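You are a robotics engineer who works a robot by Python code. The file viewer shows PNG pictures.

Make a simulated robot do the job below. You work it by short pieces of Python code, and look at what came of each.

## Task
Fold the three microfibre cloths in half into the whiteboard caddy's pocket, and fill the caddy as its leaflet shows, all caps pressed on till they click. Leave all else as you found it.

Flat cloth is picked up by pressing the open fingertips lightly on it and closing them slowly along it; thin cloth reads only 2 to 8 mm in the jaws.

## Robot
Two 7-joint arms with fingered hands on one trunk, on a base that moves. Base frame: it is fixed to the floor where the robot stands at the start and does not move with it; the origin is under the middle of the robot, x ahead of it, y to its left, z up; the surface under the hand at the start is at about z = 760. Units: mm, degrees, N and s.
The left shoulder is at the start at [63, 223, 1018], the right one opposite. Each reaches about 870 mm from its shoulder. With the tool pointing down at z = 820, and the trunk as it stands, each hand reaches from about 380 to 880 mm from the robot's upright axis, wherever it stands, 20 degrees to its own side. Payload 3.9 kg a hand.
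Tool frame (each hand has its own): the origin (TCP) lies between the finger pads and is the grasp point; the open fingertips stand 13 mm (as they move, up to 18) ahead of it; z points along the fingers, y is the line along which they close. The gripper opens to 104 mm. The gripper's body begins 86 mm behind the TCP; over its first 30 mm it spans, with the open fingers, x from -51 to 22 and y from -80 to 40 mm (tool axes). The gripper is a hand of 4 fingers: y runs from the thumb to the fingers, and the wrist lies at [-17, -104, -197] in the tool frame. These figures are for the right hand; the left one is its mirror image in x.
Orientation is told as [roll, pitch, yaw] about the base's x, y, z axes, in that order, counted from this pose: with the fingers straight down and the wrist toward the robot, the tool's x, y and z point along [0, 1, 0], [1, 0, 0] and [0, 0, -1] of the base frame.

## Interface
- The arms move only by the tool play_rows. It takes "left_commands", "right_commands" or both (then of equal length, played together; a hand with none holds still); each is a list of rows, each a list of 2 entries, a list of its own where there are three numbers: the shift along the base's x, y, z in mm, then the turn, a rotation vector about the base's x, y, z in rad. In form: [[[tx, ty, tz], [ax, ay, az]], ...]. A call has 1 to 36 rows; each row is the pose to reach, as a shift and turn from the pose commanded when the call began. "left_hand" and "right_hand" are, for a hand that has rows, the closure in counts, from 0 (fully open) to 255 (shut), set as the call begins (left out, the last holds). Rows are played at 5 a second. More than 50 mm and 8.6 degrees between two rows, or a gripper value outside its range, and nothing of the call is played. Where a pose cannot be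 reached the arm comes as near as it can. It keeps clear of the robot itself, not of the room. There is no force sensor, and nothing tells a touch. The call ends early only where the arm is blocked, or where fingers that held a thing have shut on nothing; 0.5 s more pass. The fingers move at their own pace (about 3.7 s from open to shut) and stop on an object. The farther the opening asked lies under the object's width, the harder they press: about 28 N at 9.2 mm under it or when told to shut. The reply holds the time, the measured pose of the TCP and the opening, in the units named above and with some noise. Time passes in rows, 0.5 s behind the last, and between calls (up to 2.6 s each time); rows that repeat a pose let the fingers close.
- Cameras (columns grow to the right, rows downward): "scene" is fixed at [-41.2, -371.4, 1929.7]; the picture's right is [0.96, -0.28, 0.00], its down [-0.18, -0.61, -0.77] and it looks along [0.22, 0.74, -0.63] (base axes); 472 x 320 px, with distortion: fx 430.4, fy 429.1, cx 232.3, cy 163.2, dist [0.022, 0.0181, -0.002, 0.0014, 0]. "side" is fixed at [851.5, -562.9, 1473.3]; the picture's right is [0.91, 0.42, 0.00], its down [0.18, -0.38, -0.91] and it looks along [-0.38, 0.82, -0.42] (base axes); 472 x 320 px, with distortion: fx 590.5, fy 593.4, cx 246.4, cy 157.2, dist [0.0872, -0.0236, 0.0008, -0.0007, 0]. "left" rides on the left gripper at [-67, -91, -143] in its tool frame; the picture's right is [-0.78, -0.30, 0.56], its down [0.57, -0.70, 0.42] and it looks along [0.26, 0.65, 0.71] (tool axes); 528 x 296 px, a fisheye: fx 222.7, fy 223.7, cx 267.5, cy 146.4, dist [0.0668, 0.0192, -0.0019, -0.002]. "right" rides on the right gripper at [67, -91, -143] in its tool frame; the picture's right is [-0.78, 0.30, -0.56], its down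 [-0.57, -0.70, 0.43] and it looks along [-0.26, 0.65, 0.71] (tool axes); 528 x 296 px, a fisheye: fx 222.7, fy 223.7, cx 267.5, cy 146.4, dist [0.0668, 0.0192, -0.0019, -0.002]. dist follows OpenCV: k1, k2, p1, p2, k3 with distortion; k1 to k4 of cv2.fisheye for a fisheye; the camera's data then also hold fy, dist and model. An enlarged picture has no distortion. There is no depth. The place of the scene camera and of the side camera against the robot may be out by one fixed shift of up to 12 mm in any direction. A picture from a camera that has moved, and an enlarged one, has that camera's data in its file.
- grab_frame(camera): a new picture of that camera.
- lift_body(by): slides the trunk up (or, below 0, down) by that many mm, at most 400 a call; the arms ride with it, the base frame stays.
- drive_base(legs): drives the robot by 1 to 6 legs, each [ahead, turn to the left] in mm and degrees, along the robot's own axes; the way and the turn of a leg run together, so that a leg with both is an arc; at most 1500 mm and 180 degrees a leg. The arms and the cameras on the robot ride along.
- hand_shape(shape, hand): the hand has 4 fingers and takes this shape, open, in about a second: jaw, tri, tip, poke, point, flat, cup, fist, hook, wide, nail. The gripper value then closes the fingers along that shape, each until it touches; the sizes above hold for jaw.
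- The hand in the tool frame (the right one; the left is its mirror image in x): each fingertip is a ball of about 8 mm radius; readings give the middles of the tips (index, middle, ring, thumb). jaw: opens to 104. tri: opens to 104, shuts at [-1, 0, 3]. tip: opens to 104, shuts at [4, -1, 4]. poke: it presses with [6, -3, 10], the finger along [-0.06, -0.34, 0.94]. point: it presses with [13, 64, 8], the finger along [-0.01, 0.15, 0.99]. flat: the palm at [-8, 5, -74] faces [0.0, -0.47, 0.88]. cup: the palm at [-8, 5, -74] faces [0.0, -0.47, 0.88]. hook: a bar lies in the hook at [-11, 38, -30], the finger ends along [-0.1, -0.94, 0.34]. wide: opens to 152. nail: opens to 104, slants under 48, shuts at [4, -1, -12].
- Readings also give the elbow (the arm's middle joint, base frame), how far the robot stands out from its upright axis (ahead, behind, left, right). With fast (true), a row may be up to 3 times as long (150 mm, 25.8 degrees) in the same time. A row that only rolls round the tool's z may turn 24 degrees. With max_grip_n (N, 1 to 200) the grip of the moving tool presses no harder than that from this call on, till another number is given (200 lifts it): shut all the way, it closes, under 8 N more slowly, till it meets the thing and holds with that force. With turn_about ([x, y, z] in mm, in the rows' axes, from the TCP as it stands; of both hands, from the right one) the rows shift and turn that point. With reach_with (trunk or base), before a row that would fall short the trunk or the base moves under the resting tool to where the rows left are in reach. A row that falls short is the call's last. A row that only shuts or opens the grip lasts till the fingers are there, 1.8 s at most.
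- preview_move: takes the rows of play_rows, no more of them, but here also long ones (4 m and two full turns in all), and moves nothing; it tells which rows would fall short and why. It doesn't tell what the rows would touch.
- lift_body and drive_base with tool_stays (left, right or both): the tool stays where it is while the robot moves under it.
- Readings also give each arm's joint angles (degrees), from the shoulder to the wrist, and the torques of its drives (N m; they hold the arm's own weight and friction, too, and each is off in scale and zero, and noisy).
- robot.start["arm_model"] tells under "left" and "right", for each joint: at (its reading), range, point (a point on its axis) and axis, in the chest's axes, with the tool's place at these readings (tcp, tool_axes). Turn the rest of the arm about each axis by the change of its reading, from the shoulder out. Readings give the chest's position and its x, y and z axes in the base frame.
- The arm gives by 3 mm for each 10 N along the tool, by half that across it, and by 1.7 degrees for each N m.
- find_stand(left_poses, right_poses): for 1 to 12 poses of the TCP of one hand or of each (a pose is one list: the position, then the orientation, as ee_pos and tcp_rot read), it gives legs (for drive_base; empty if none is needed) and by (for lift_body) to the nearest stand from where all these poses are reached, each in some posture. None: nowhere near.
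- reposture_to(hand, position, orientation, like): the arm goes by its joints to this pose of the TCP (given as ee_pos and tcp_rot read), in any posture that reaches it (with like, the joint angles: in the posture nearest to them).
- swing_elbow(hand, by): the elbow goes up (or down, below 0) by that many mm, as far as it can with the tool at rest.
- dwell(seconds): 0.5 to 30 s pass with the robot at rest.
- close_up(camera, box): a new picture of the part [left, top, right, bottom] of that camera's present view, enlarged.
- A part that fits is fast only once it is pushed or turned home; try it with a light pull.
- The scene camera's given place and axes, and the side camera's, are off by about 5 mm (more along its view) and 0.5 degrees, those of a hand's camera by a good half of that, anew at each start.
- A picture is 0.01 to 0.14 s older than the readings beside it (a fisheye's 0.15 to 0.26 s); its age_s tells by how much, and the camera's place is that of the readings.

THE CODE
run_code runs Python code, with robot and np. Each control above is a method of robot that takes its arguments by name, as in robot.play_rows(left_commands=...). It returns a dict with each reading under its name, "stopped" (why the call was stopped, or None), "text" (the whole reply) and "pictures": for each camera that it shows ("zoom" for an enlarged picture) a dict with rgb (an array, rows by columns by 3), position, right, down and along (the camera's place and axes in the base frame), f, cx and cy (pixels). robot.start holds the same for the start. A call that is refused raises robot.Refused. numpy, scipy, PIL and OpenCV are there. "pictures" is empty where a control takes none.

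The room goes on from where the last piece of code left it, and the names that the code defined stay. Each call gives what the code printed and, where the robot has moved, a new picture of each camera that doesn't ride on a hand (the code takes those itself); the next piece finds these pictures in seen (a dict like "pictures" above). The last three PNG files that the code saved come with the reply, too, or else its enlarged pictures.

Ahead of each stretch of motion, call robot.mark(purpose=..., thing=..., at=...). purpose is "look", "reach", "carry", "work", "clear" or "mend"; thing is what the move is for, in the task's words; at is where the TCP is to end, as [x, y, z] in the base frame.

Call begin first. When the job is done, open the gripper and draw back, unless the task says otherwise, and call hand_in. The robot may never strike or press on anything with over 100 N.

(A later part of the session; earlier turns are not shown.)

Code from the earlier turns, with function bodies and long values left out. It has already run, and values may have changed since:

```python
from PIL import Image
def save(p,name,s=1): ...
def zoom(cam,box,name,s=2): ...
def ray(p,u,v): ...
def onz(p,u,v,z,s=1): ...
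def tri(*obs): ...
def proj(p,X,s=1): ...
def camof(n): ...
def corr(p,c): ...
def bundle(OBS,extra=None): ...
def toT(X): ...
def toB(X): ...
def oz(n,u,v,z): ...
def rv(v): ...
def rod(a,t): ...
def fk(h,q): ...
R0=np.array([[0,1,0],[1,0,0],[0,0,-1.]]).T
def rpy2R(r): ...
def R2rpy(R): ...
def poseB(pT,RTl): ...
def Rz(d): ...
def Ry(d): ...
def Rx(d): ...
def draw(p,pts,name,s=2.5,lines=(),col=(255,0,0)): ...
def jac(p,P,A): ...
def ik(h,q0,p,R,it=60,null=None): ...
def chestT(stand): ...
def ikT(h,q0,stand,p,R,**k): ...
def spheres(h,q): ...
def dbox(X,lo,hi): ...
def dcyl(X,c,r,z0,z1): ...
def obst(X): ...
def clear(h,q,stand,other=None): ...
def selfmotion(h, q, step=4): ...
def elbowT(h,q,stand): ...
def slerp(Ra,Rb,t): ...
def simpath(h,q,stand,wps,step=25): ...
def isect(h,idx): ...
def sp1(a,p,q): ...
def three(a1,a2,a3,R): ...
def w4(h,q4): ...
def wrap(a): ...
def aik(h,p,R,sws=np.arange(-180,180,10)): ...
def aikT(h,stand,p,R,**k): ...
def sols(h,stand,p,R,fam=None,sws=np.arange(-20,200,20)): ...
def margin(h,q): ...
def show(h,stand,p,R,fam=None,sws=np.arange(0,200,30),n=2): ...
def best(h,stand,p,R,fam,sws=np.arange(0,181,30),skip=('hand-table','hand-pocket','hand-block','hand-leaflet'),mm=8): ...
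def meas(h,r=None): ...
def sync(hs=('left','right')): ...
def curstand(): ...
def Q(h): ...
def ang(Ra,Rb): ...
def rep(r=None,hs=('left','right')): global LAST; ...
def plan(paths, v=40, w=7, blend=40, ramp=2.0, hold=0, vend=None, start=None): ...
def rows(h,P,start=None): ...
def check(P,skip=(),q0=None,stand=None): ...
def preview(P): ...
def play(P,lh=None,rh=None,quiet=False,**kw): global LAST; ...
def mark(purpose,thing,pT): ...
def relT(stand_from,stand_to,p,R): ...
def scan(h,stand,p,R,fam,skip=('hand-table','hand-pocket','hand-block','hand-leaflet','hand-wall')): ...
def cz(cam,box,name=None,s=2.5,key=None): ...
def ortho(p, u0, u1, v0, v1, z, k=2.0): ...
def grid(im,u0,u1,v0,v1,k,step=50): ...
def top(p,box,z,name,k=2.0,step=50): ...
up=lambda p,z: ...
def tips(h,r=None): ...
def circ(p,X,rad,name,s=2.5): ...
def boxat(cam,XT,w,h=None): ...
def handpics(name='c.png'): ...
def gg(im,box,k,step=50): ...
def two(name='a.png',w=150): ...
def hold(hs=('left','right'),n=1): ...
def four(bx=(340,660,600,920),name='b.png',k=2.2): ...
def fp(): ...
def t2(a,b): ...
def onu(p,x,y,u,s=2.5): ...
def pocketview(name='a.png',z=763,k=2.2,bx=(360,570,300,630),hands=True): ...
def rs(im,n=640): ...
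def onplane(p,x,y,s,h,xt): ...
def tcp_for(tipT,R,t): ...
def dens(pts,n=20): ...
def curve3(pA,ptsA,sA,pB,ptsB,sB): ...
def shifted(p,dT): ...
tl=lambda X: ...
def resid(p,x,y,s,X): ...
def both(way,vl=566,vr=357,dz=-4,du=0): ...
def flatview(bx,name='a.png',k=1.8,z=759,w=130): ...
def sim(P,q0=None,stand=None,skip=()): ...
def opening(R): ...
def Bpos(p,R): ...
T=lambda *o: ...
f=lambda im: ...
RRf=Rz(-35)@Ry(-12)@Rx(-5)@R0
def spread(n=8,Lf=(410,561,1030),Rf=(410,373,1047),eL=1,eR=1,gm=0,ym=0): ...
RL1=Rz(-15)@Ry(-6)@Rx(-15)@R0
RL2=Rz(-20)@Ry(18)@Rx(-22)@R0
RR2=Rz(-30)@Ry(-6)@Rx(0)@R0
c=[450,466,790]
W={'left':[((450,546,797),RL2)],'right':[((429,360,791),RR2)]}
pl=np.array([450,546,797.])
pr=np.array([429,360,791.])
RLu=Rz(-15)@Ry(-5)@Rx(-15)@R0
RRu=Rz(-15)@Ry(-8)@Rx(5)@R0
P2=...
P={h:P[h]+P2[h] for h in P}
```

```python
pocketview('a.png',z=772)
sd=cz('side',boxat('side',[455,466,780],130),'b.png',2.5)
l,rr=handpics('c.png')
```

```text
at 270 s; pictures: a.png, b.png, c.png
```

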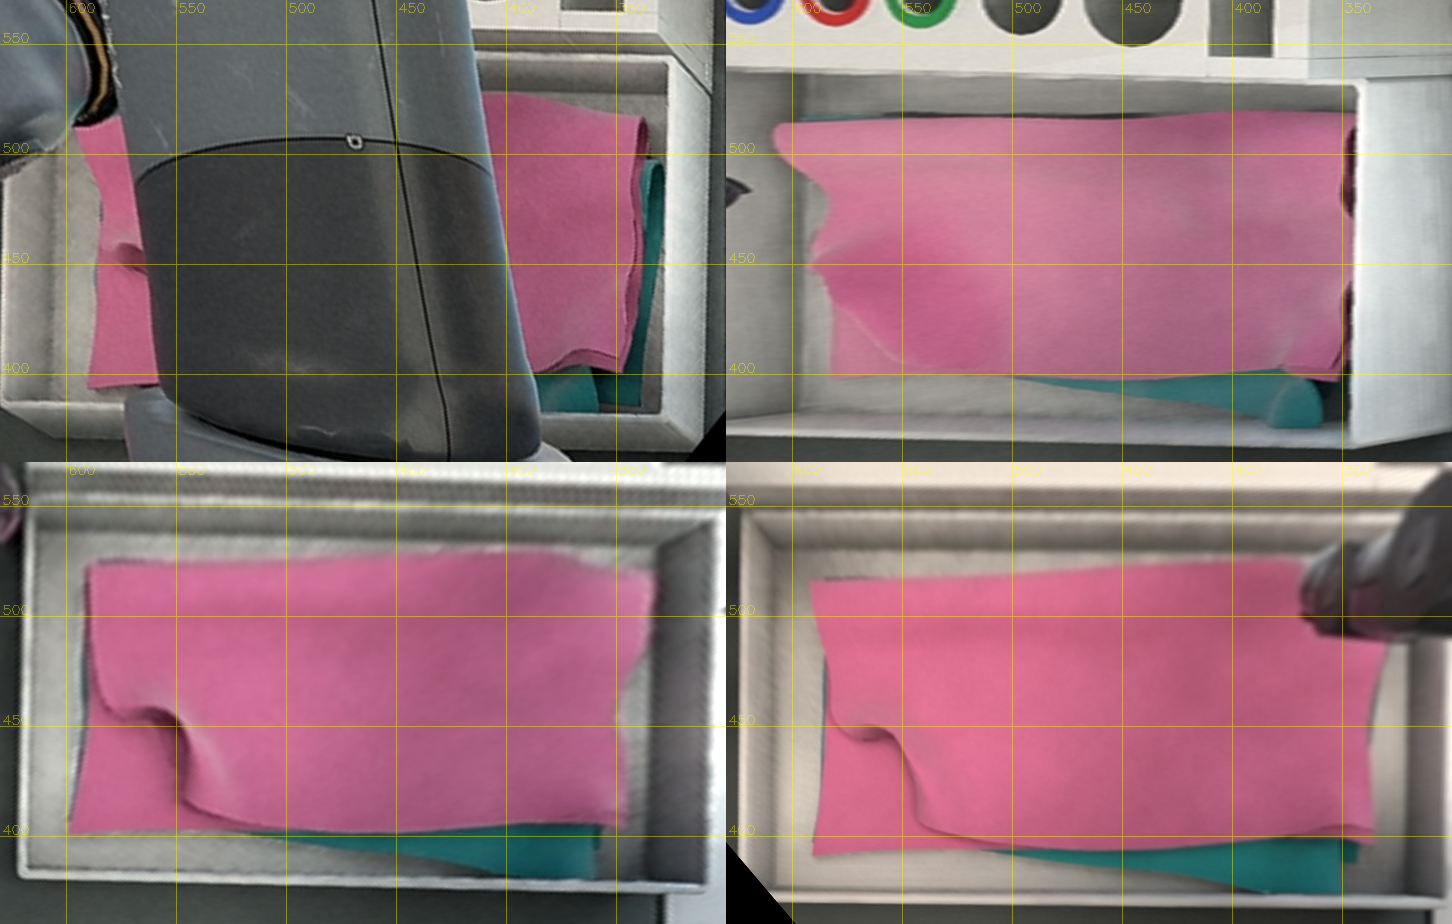

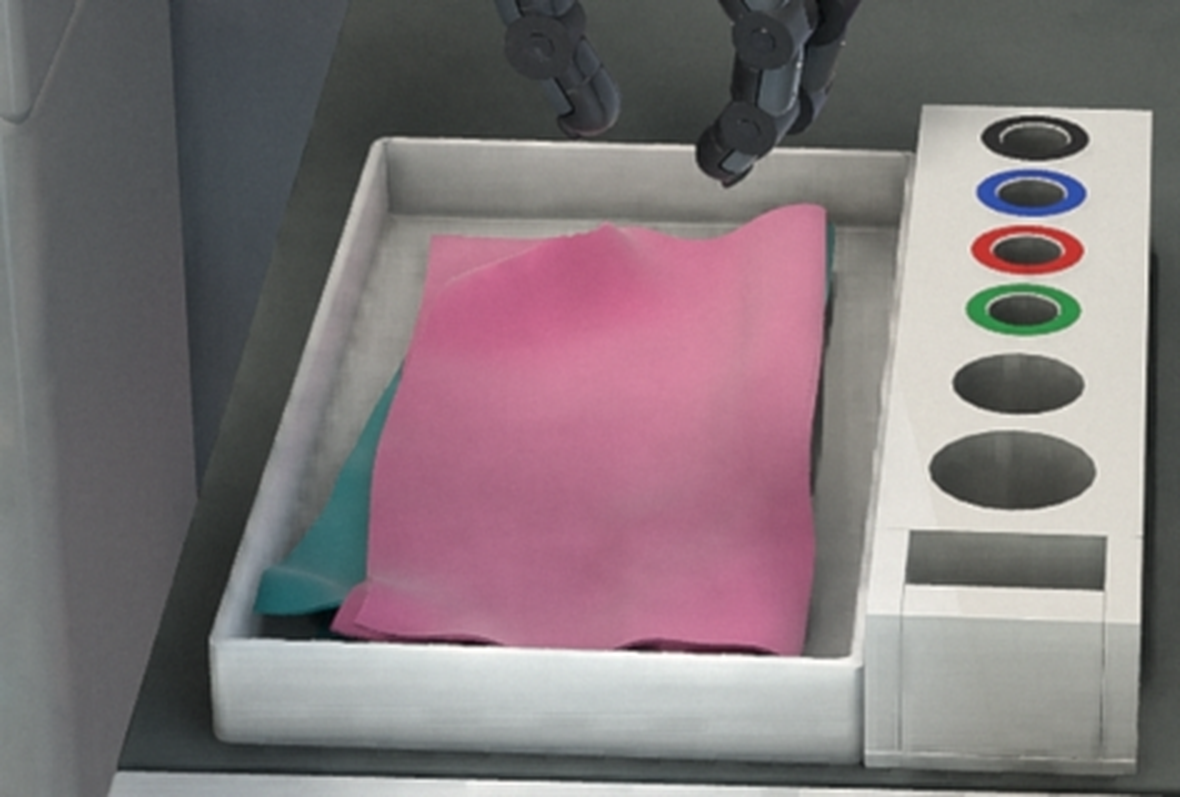

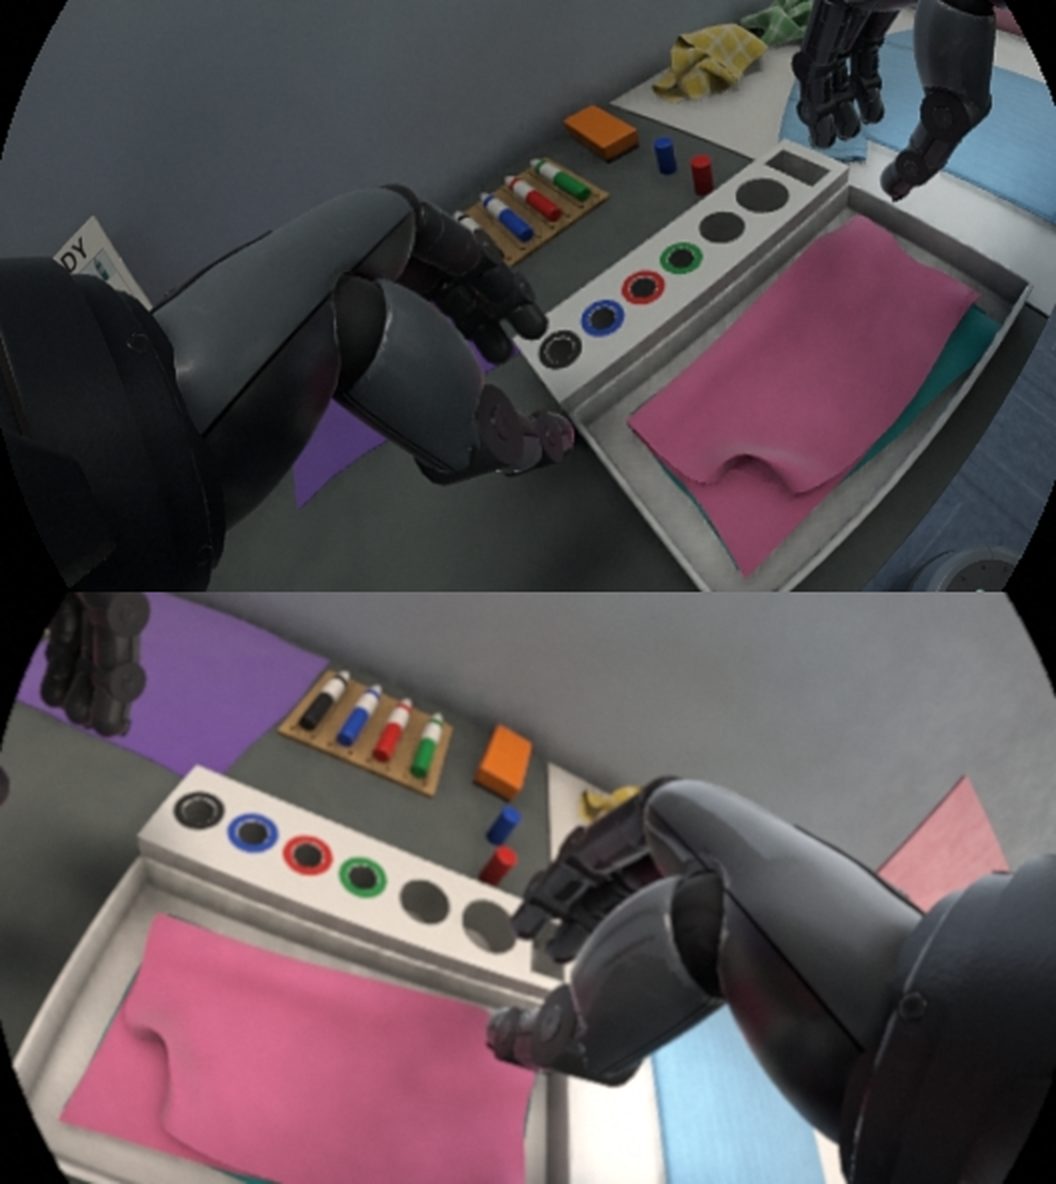

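```python
c=[435,565,775]
lz=cz('left',boxat('left',c,90,90)); rz=cz('right',boxat('right',c,100,100))
g=lambda im,k=.6:(255*(im/255.)**k).astype(np.uint8)
Image.fromarray(g(lz['rgb'])).resize((1056,1056),Image.LANCZOS).save('a.png')
Image.fromarray(g(rz['rgb'],1)).resize((1056,1056),Image.LANCZOS).save('b.png')
sd=cz('side',boxat('side',c,80),'c.png',2.5)
```

```text
at 270 s; pictures: a.png, b.png, c.png
```

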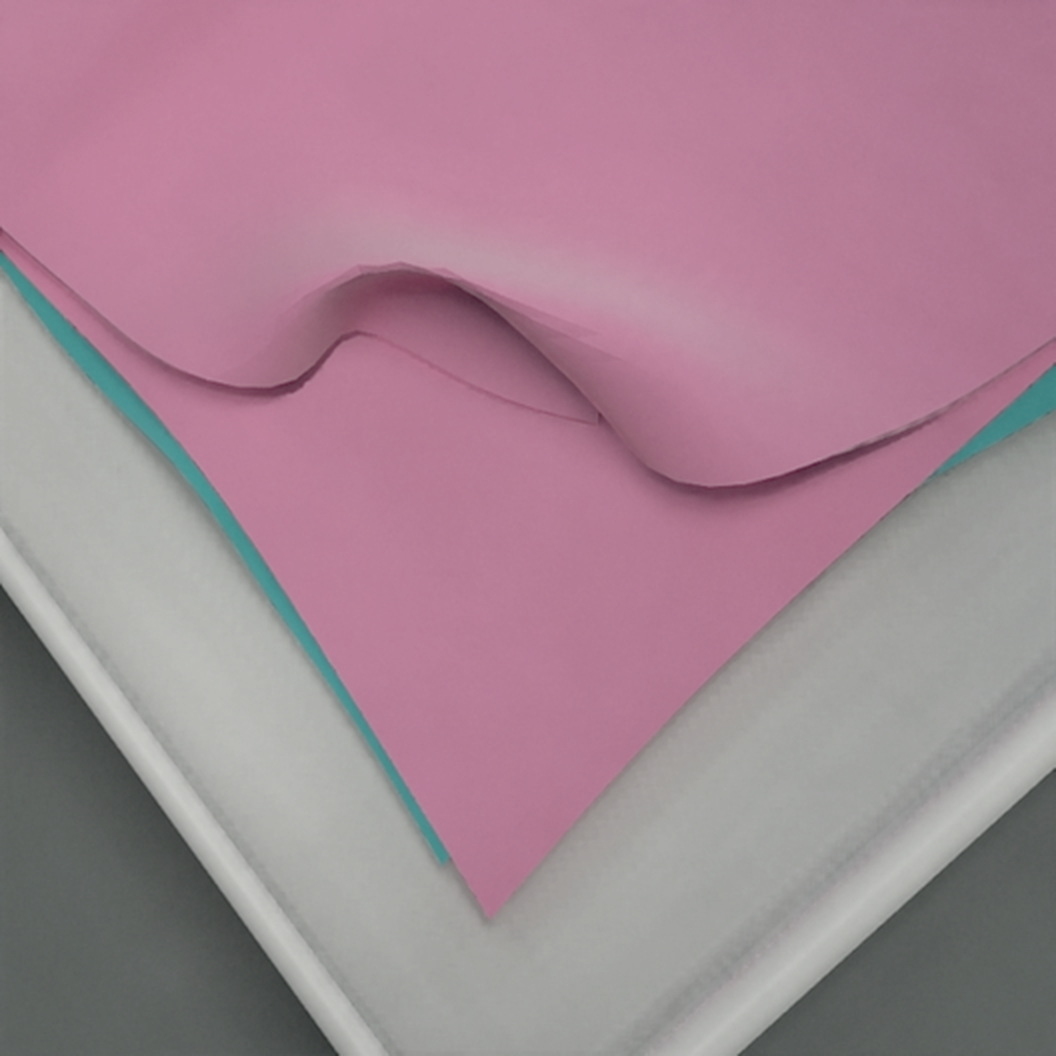

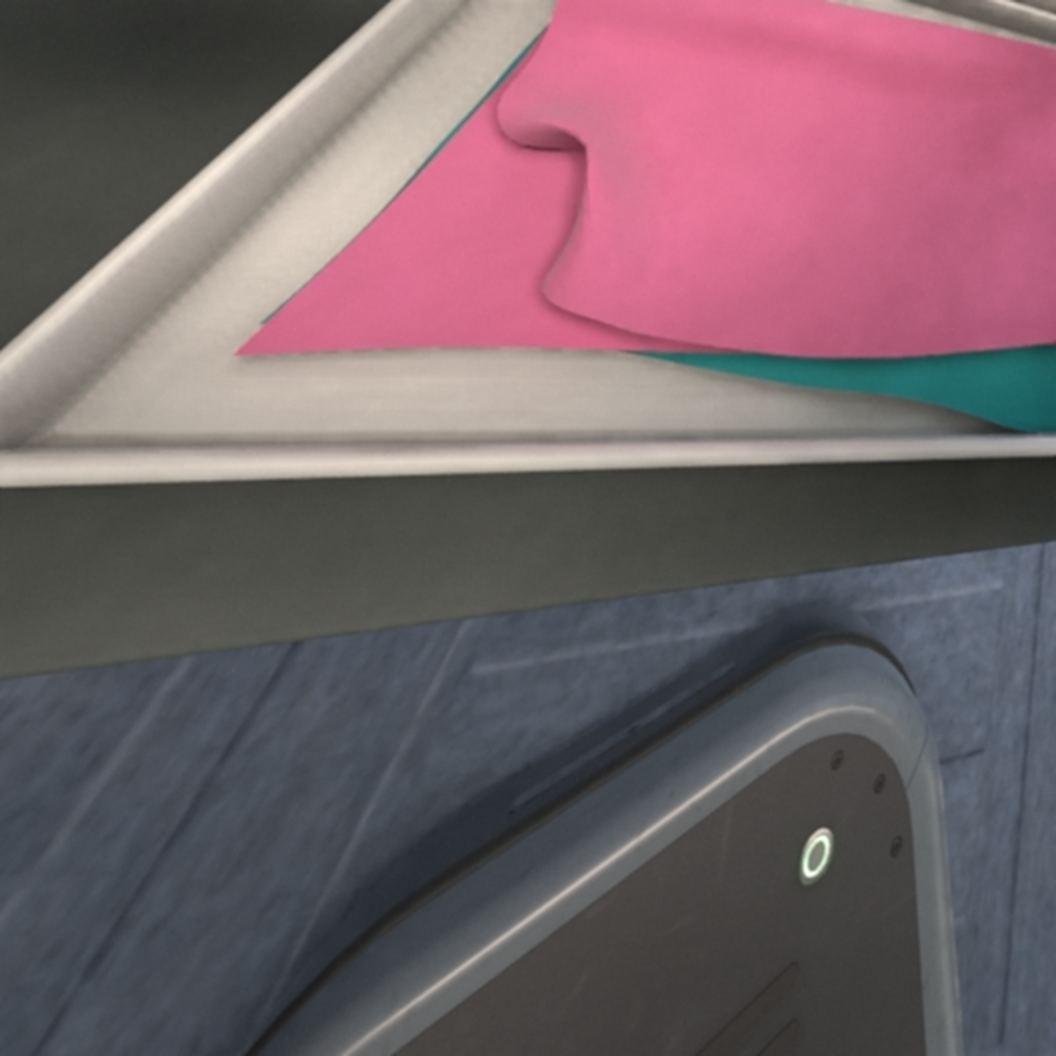

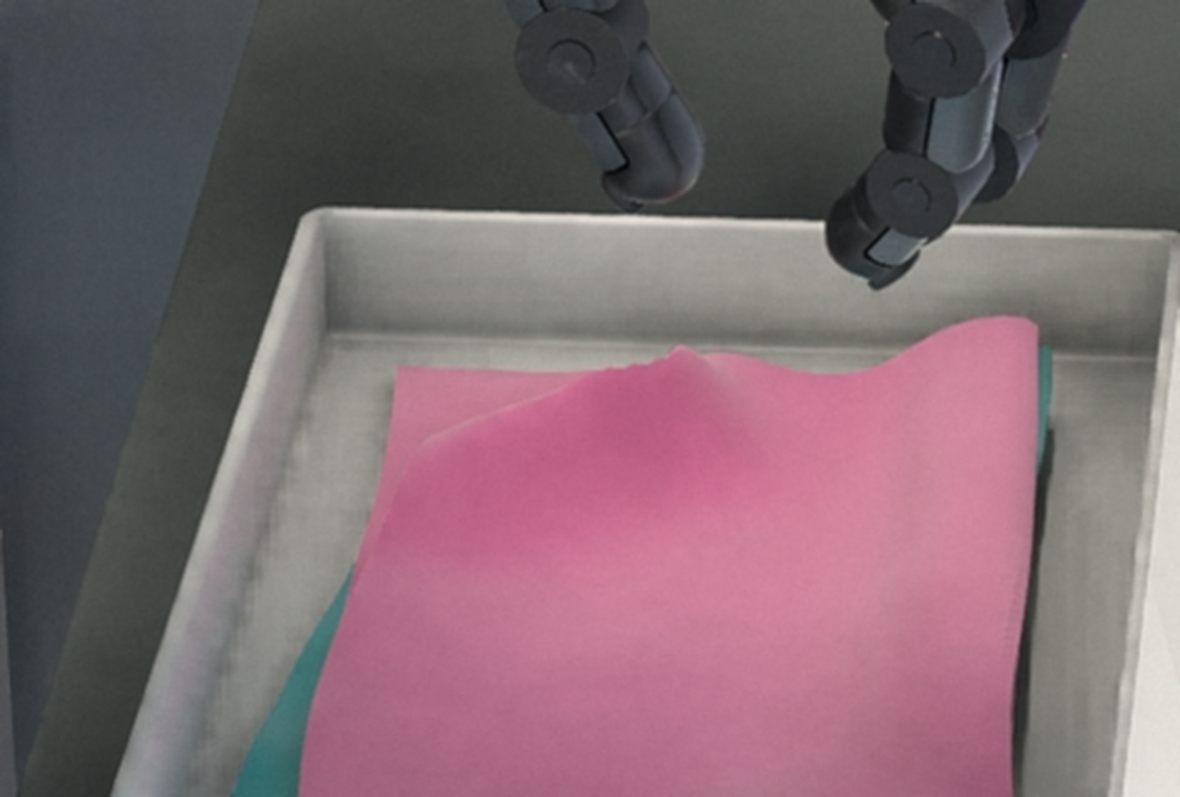

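```python
oz=lambda p,x,y,z,s:toT(onz(p,x,y,z,s)).round(1)
print('peak',T((lz,400,265,2),(rz,585,148,2)),T((lz,400,265,2),(sd,682,347,2.5)))
print('lower corner',T((lz,490,918,2),(rz,236,355,2)),T((lz,490,918,2),(sd,398,367,2.5)))
print('tip',oz(lz,597,422,767,2),'edge',oz(lz,358,332,767,2),oz(lz,480,395,767,2))
print('near crease',curve3(lz,[(400,265),(480,292),(540,350),(600,410),(650,465),(710,487),(800,468)],2,rz,[(585,148),(583,200),(565,245),(545,285),(560,308),(620,330),(700,347)],2))
print('side crease',curve3(lz,[(400,265),(350,275),(290,385),(220,383),(150,350)],2,rz,[(585,148),(560,128),(520,142),(498,115),(505,85),(530,55)],2))
```

```text
peak (array([448.6, 552.4, 778.2]), [4.3, 4.3]) (array([451.5, 555.4, 790.2]), [1.2, 1.2])
lower corner (array([396.1, 597.6, 753.9]), [4.8, 4.8]) (array([398.6, 598.4, 764.4]), [2.1, 2.1])
tip [427.8 546.7 767. ] edge [452.8 560.5 767. ] [438.2 554.9 767. ]
near crease [[448.6 552.4 778.2   4.3]
 [442.6 549.9 787.2   0.3]
 [435.7 547.7 777.5   0.1]
 [428.2 545.9 769.    0.1]
 [421.3 545.4 763.9   0. ]
 [415.2 543.5 768.9   0. ]
 [409.7 539.6 786.5   0.1]]
side crease [[442.9 563.6 823.1   0.1]
 [446.9 567.  816.4   0.1]
 [449.4 575.5 784.5   0.1]
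 [457.  580.8 775.8   0.1]
 [467.1 584.1 769.9   0. ]]
at 270 s; pictures: none, as the robot has not moved
```

```python
Rp=Rz(-45)@R0; Rt=Rz(-45)@Ry(42)@R0
pk=np.array([448,552,784.]); 
pRa=(470,335,925); RRa=Rz(-10)@Ry(-8)@Rx(10)@R0
W={'left':[(pk+[2,2,45],Rp),(pk+[0,0,16],Rp,12)],'right':[((472,345,922),RRa),(pRa,RRa)]}
P=plan(W,v=28,w=7,blend=20); q=check(P,skip=('hand-table',))
st={'left':(pk,Rp),'right':(pRa,RRa)}
P2=plan({'left':[(pk+[-2,0,16],slerp(Rp,Rt,.3)),((434,550,806),Rt)]},v=14,w=6,start=st); q=check(P2,q0=q)
preview(P); fp()
```

```text
sim left rows 9 err 0.1 margin 36 q [ 40.  38. -51. 106.  58. -61.  -5.] el [ 72. 795. 968.] [(73, 'hand-pocket', 8), (80, 'elbow-disp', 0), (91, 'hand-block', 8), (94, 'elbow-jug', 0)]
  sim right rows 9 err 0.1 margin 10 q [ 123.   84. -126.  134. -128.   64.  -61.] el [ 300.   27. 1295.] [(95, 'cam-ocam', 0), (133, 'cam-ocap', 4), (159, 'wrist-chest', 8), (172, 'hand-pocket', 0)]
  sim left rows 9 err 0.0 margin 19 q [ 64.  20. -64.  81.  66. -96.   2.] el [ 187.  714. 1028.] [(55, 'hand-pocket', 8), (57, 'hand-block', 8), (71, 'cap-ocam', 8), (84, 'hand-table', 8)]
  preview: every row is in reach
left [[-9.3, 25.5, 4.0], [10.5, 24.2, 3.8], [32.2, 25.0, 0.5], [1.2, -26.6, 3.8]]
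right [[9.1, 23.1, 3.7], [-11.3, 23.6, 3.9], [-32.1, 24.0, -0.5], [0.0, -24.6, 3.1]]
at 270 s; pictures: scene, side
```

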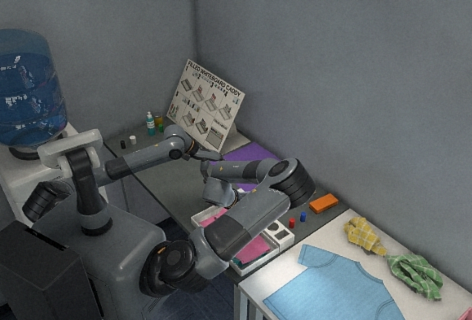

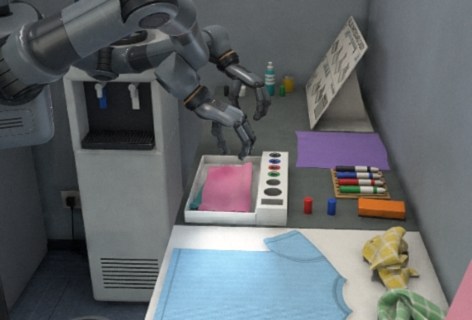

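```python
pRa=(505,360,915); RRa=Rz(-8)@Ry(-10)@Rx(10)@R0
W={'left':[(pk+[2,2,45],Rp),(pk+[0,0,16],Rp,14)],'right':[((503,366,913),RRa),(pRa,RRa)]}
P=plan(W,v=28,w=7,blend=20); q=check(P,skip=('hand-table',))
st={'left':(pk,Rp),'right':(pRa,RRa)}
P2=plan({'left':[(pk+[-2,0,16],slerp(Rp,Rt,.3)),((434,550,806),Rt)]},v=14,w=6,start=st); q=check(P2,q0=q)
mark('mend','pink cloth',pk+[0,0,16]); play(P,lh=180)
lz=cz('left',boxat('left',pk,110,110),'a.png',2); sd=cz('side',boxat('side',pk,80),'b.png',2)
print([toT(t).round(1) for t in tips('left')])
```

```text
sim left rows 9 err 0.1 margin 36 q [ 40.  38. -51. 106.  58. -61.  -5.] el [ 72. 795. 968.] [(73, 'hand-pocket', 8), (79, 'elbow-disp', 0), (91, 'hand-block', 8), (94, 'cam-ocam', 0)]
  sim right rows 9 err 0.1 margin 17 q [ 119.   76. -124.  127. -130.   61.  -60.] el [ 323.   61. 1296.] [(94, 'cam-ocam', 0), (119, 'cam-ocap', 4), (171, 'hand-pocket', 0), (172, 'hand-block', 0)]
  sim left rows 9 err 0.0 margin 19 q [ 64.  20. -64.  81.  66. -96.   2.] el [ 187.  714. 1028.] [(34, 'cap-ocam', 8), (55, 'hand-pocket', 8), (57, 'hand-block', 8), (84, 'hand-table', 8)]
t 271.9 stopped: None stand [ -56.5  360.9   21.1 1131.5]
  NOTE ["left joints allow a turn about the tool's z of: [170.0, -120.0]", "right joints allow a turn about the tool's z of: [280.0, -50.0]"]
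  left [448.4 552.7 799.8] rpy [  0.1   0.  -44.9] err [ 0.4  0.7 -0.2] 0.1 w 30.8 q [ 40.  38. -50. 106.  58. -61.  -5.] el [ 72. 795. 967.] [(74, 'hand-pocket'), (91, 'hand-block')]
  right [505.2 358.8 914.8] rpy [  9.7 -10.   -8. ] err [ 0.2 -1.2 -0.2] 0.3 w 29.7 q [ 120.   76. -125.  127. -130.   61.  -60.] el [ 323.   62. 1297.] [(131, 'cam-ocap'), (176, 'hand-block')]
[array([457.9, 530.5, 795.2]), array([472.2, 544.2, 795.4]), array([486.6, 558.8, 798.9]), array([432.5, 570. , 796.5])]
at 272 s; pictures: scene, side, a.png, b.png
```

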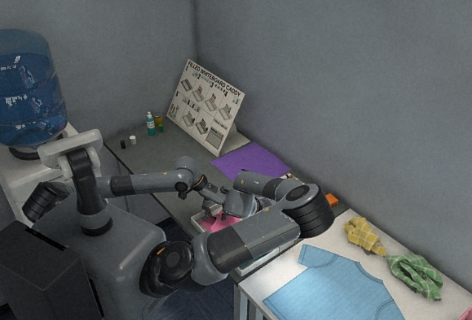

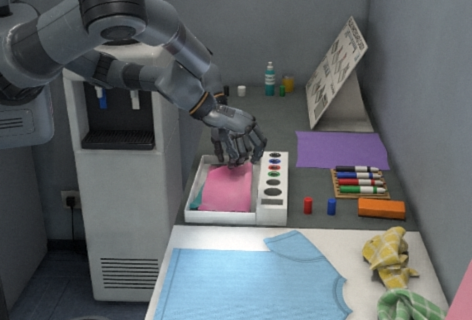

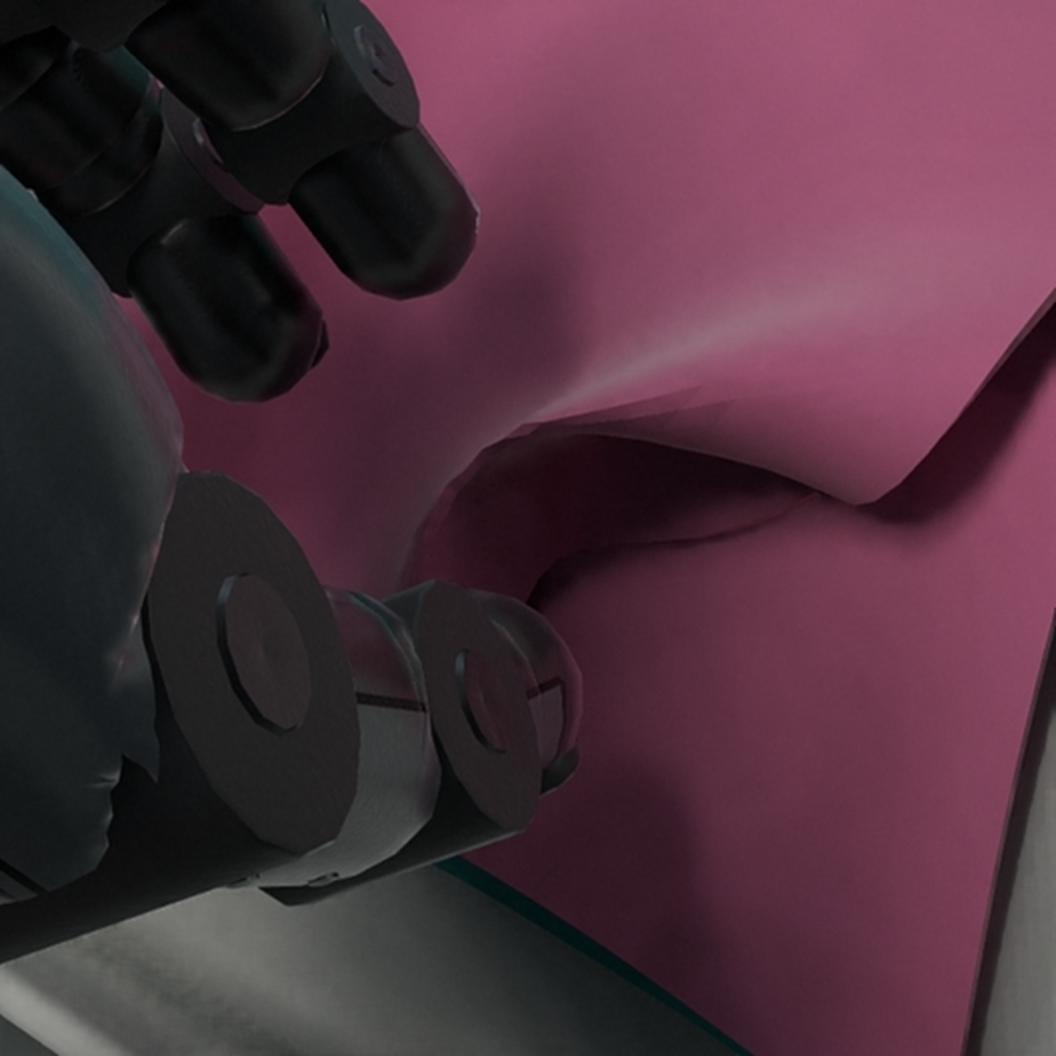

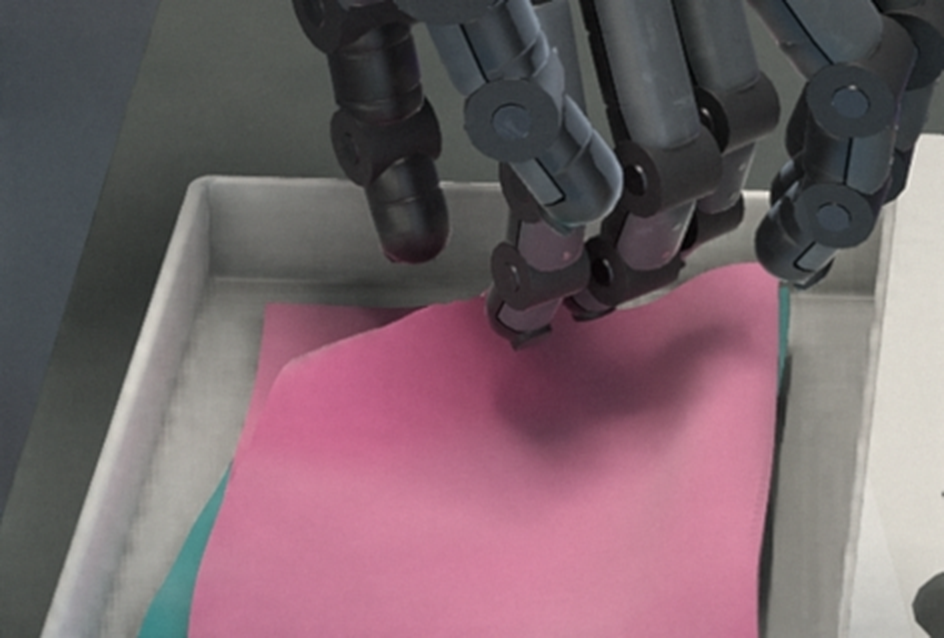

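```python
pk=np.array([446,551,784.])
mark('mend','pink cloth',pk); play(plan({'left':[(pk,Rp)]},v=8,w=6),quiet=True)
play(hold(('left',),2),lh=255,max_grip_n=10)
lz=cz('left',boxat('left',pk,110,110),'a.png',2); sd=cz('side',boxat('side',pk,80),'b.png',2)
```

```text
t 275.2 stopped: None stand [ -56.8  360.7   21.1 1131.5]
  NOTE ["left joints allow a turn about the tool's z of: [170.0, -120.0]"]
  left [446.7 551.3 784.8] rpy [  0.2  -0.1 -45. ] err [0.7 0.3 0.8] 0.2 w 0.0 q [ 39.  37. -51. 105.  57. -60.  -5.] el [ 69. 792. 962.] [(58, 'hand-pocket'), (82, 'hand-block')]
at 275 s; pictures: scene, side, a.png, b.png
```

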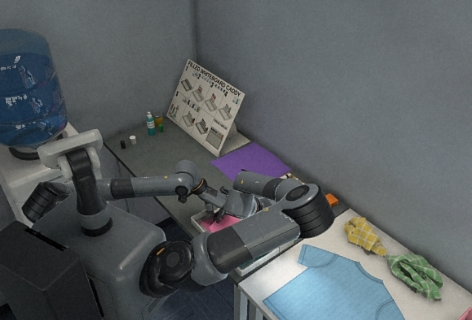

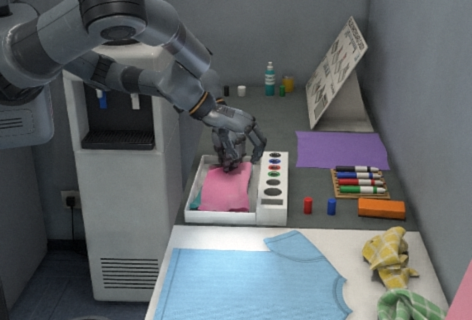

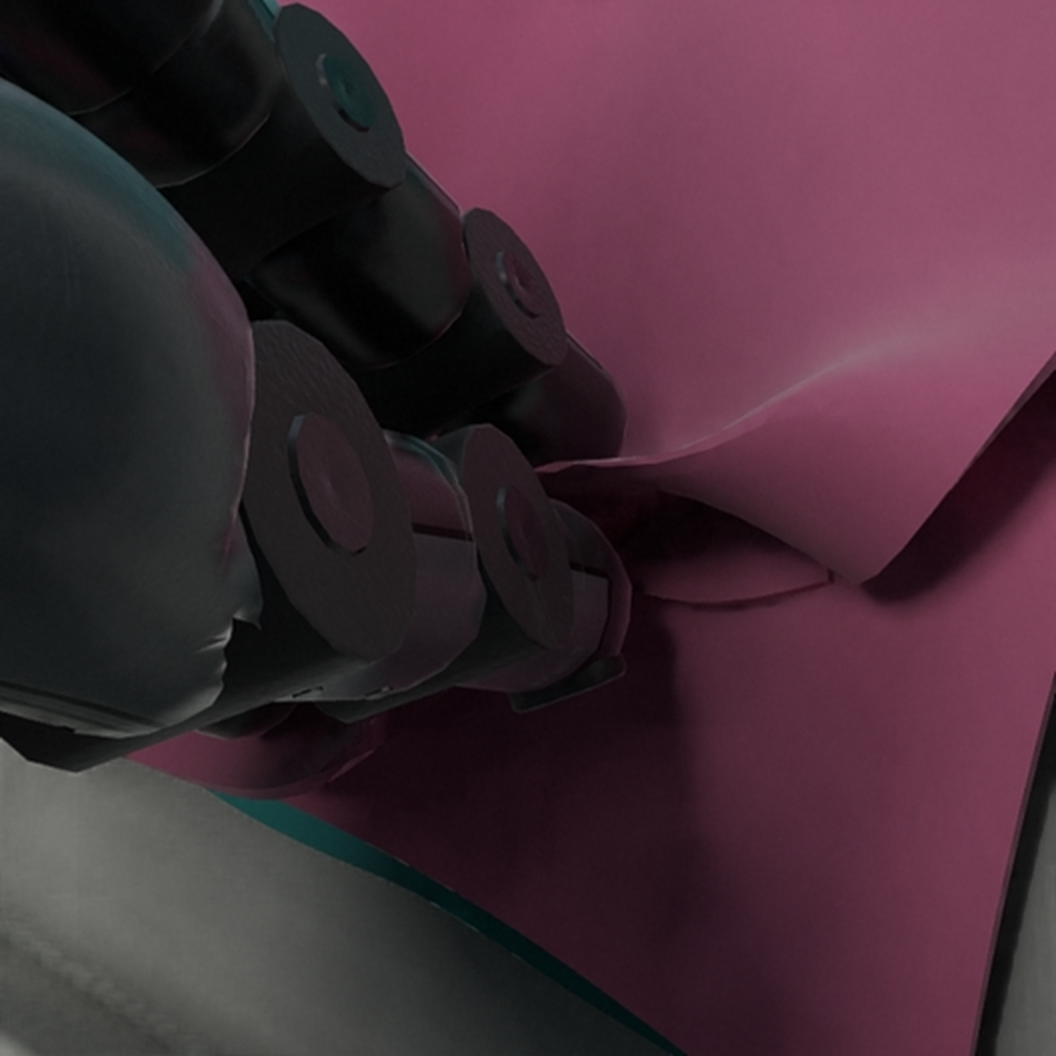

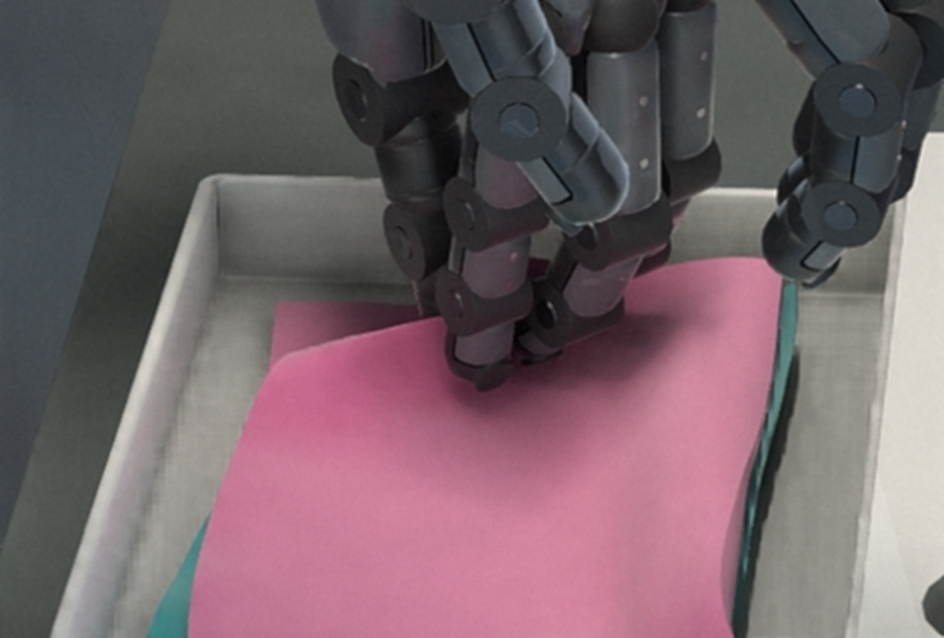

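```python
P2=plan({'left':[(pk+[0,0,18],slerp(Rp,Rt,.3)),((438,550,810),Rt)]},v=14,w=6); check(P2)
mark('mend','pink cloth',(438,550,810)); play(P2)
```

```text
sim left rows 9 err 0.0 margin 19 q [ 64.  19. -64.  80.  66. -96.   2.] el [ 189.  711. 1030.] [(35, 'cap-ocam', 8), (58, 'hand-block', 8), (59, 'hand-pocket', 8), (88, 'hand-table', 8)]
t 277.5 stopped: None stand [ -56.6  360.9   21.1 1131.5]
  NOTE ["left joints allow a turn about the tool's z of: [50.0, -70.0]"]
  left [438.3 550.2 811.1] rpy [  0.2  41.8 -44.7] err [0.3 0.2 1.1] 0.3 w 0.0 q [ 64.  19. -64.  80.  66. -97.   2.] el [ 189.  711. 1029.] [(35, 'cap-ocam'), (60, 'hand-block')]
at 277 s; pictures: scene, side
```

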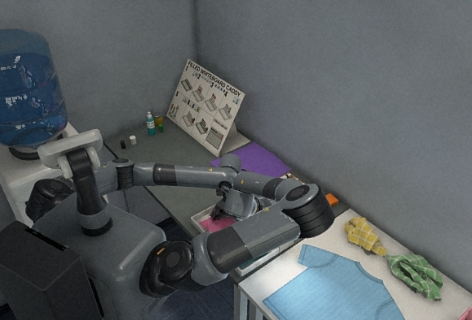

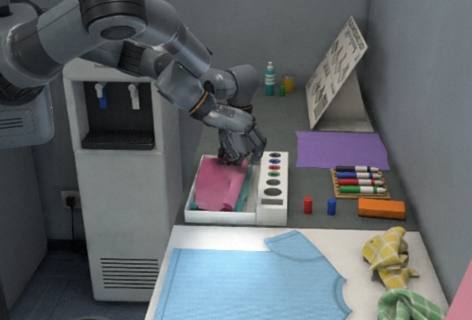

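```python
c=[432,555,790]
lz=cz('left',boxat('left',c,150,150),'a.png',2); sd=cz('side',boxat('side',c,90),'b.png',2);  rz=cz('right',boxat('right',c,130,130),'c.png',2)
```

```text
at 277 s; pictures: a.png, b.png, c.png
```

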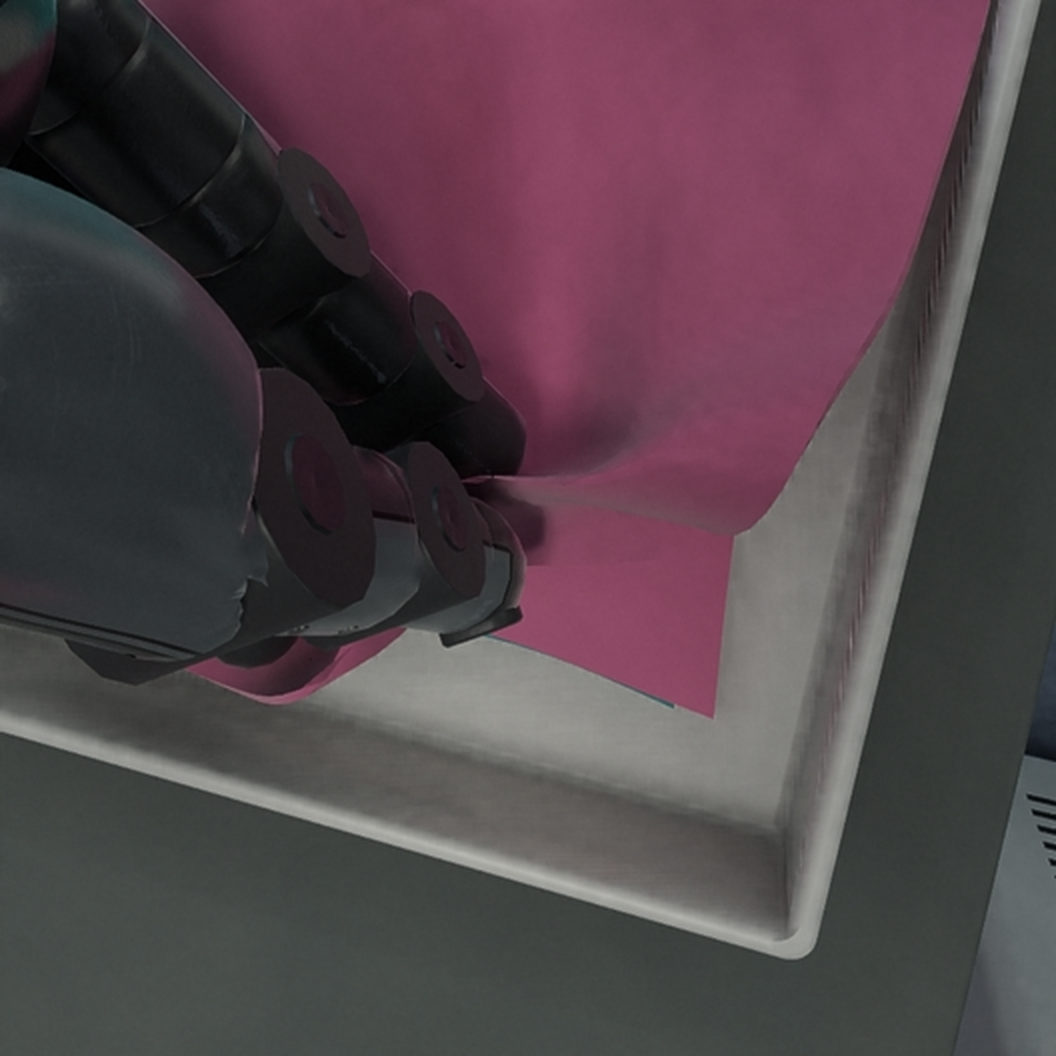

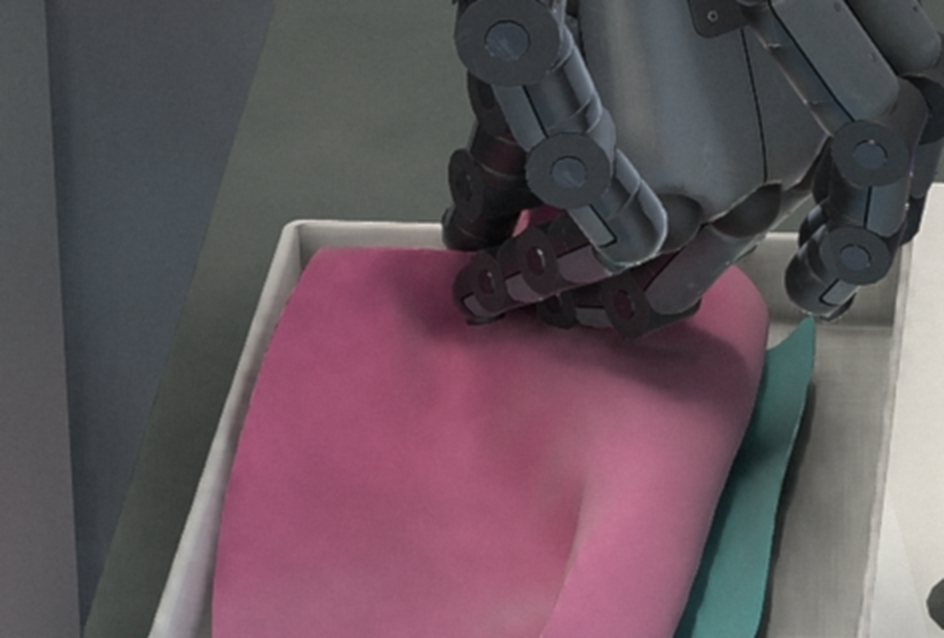

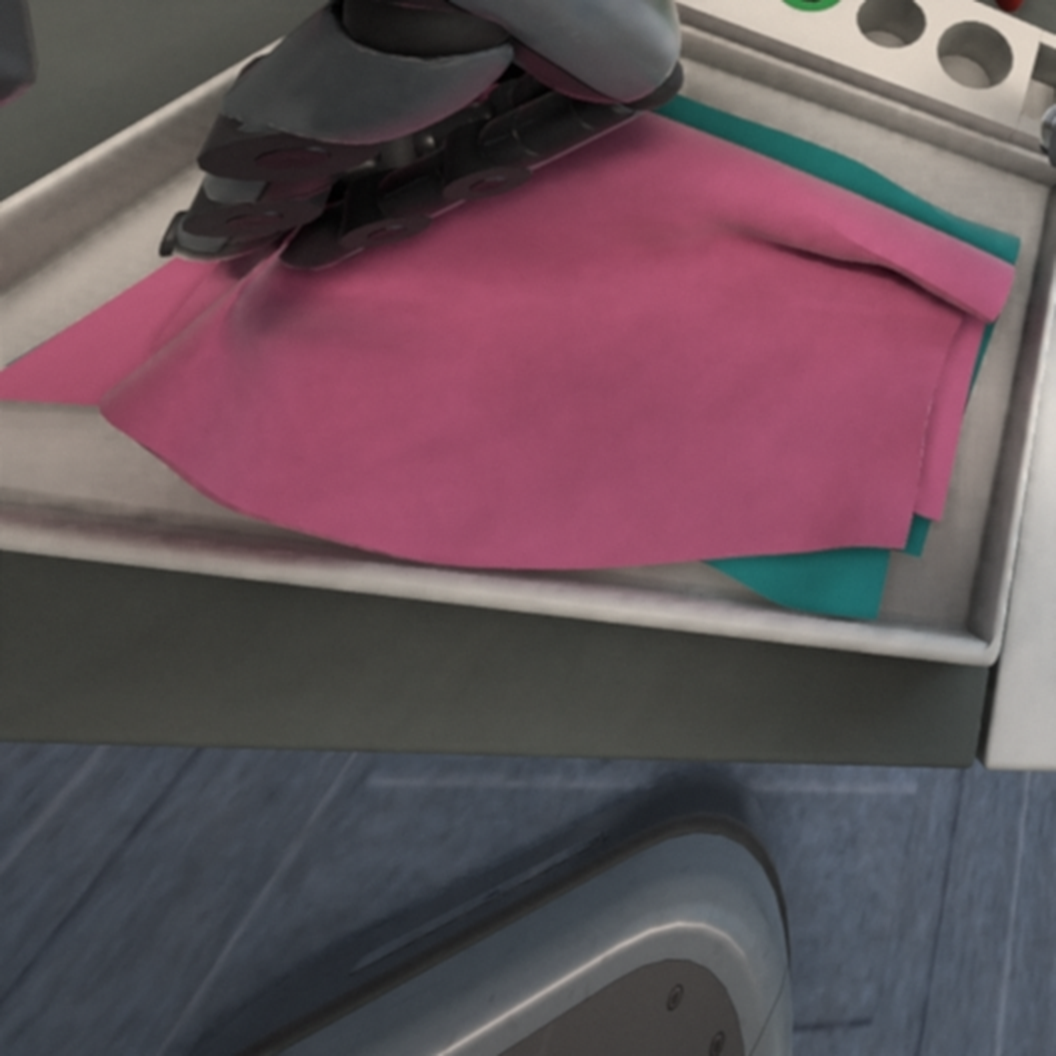

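```python
sd=cz('side',boxat('side',[455,430,780],110),'a.png',2.5)
sc=cz('scene',boxat('scene',[460,380,775],80),'b.png',2.5)
rz=cz('right',boxat('right',[470,400,775],110,110),'c.png',2)
```

```text
at 277 s; pictures: a.png, b.png, c.png
```

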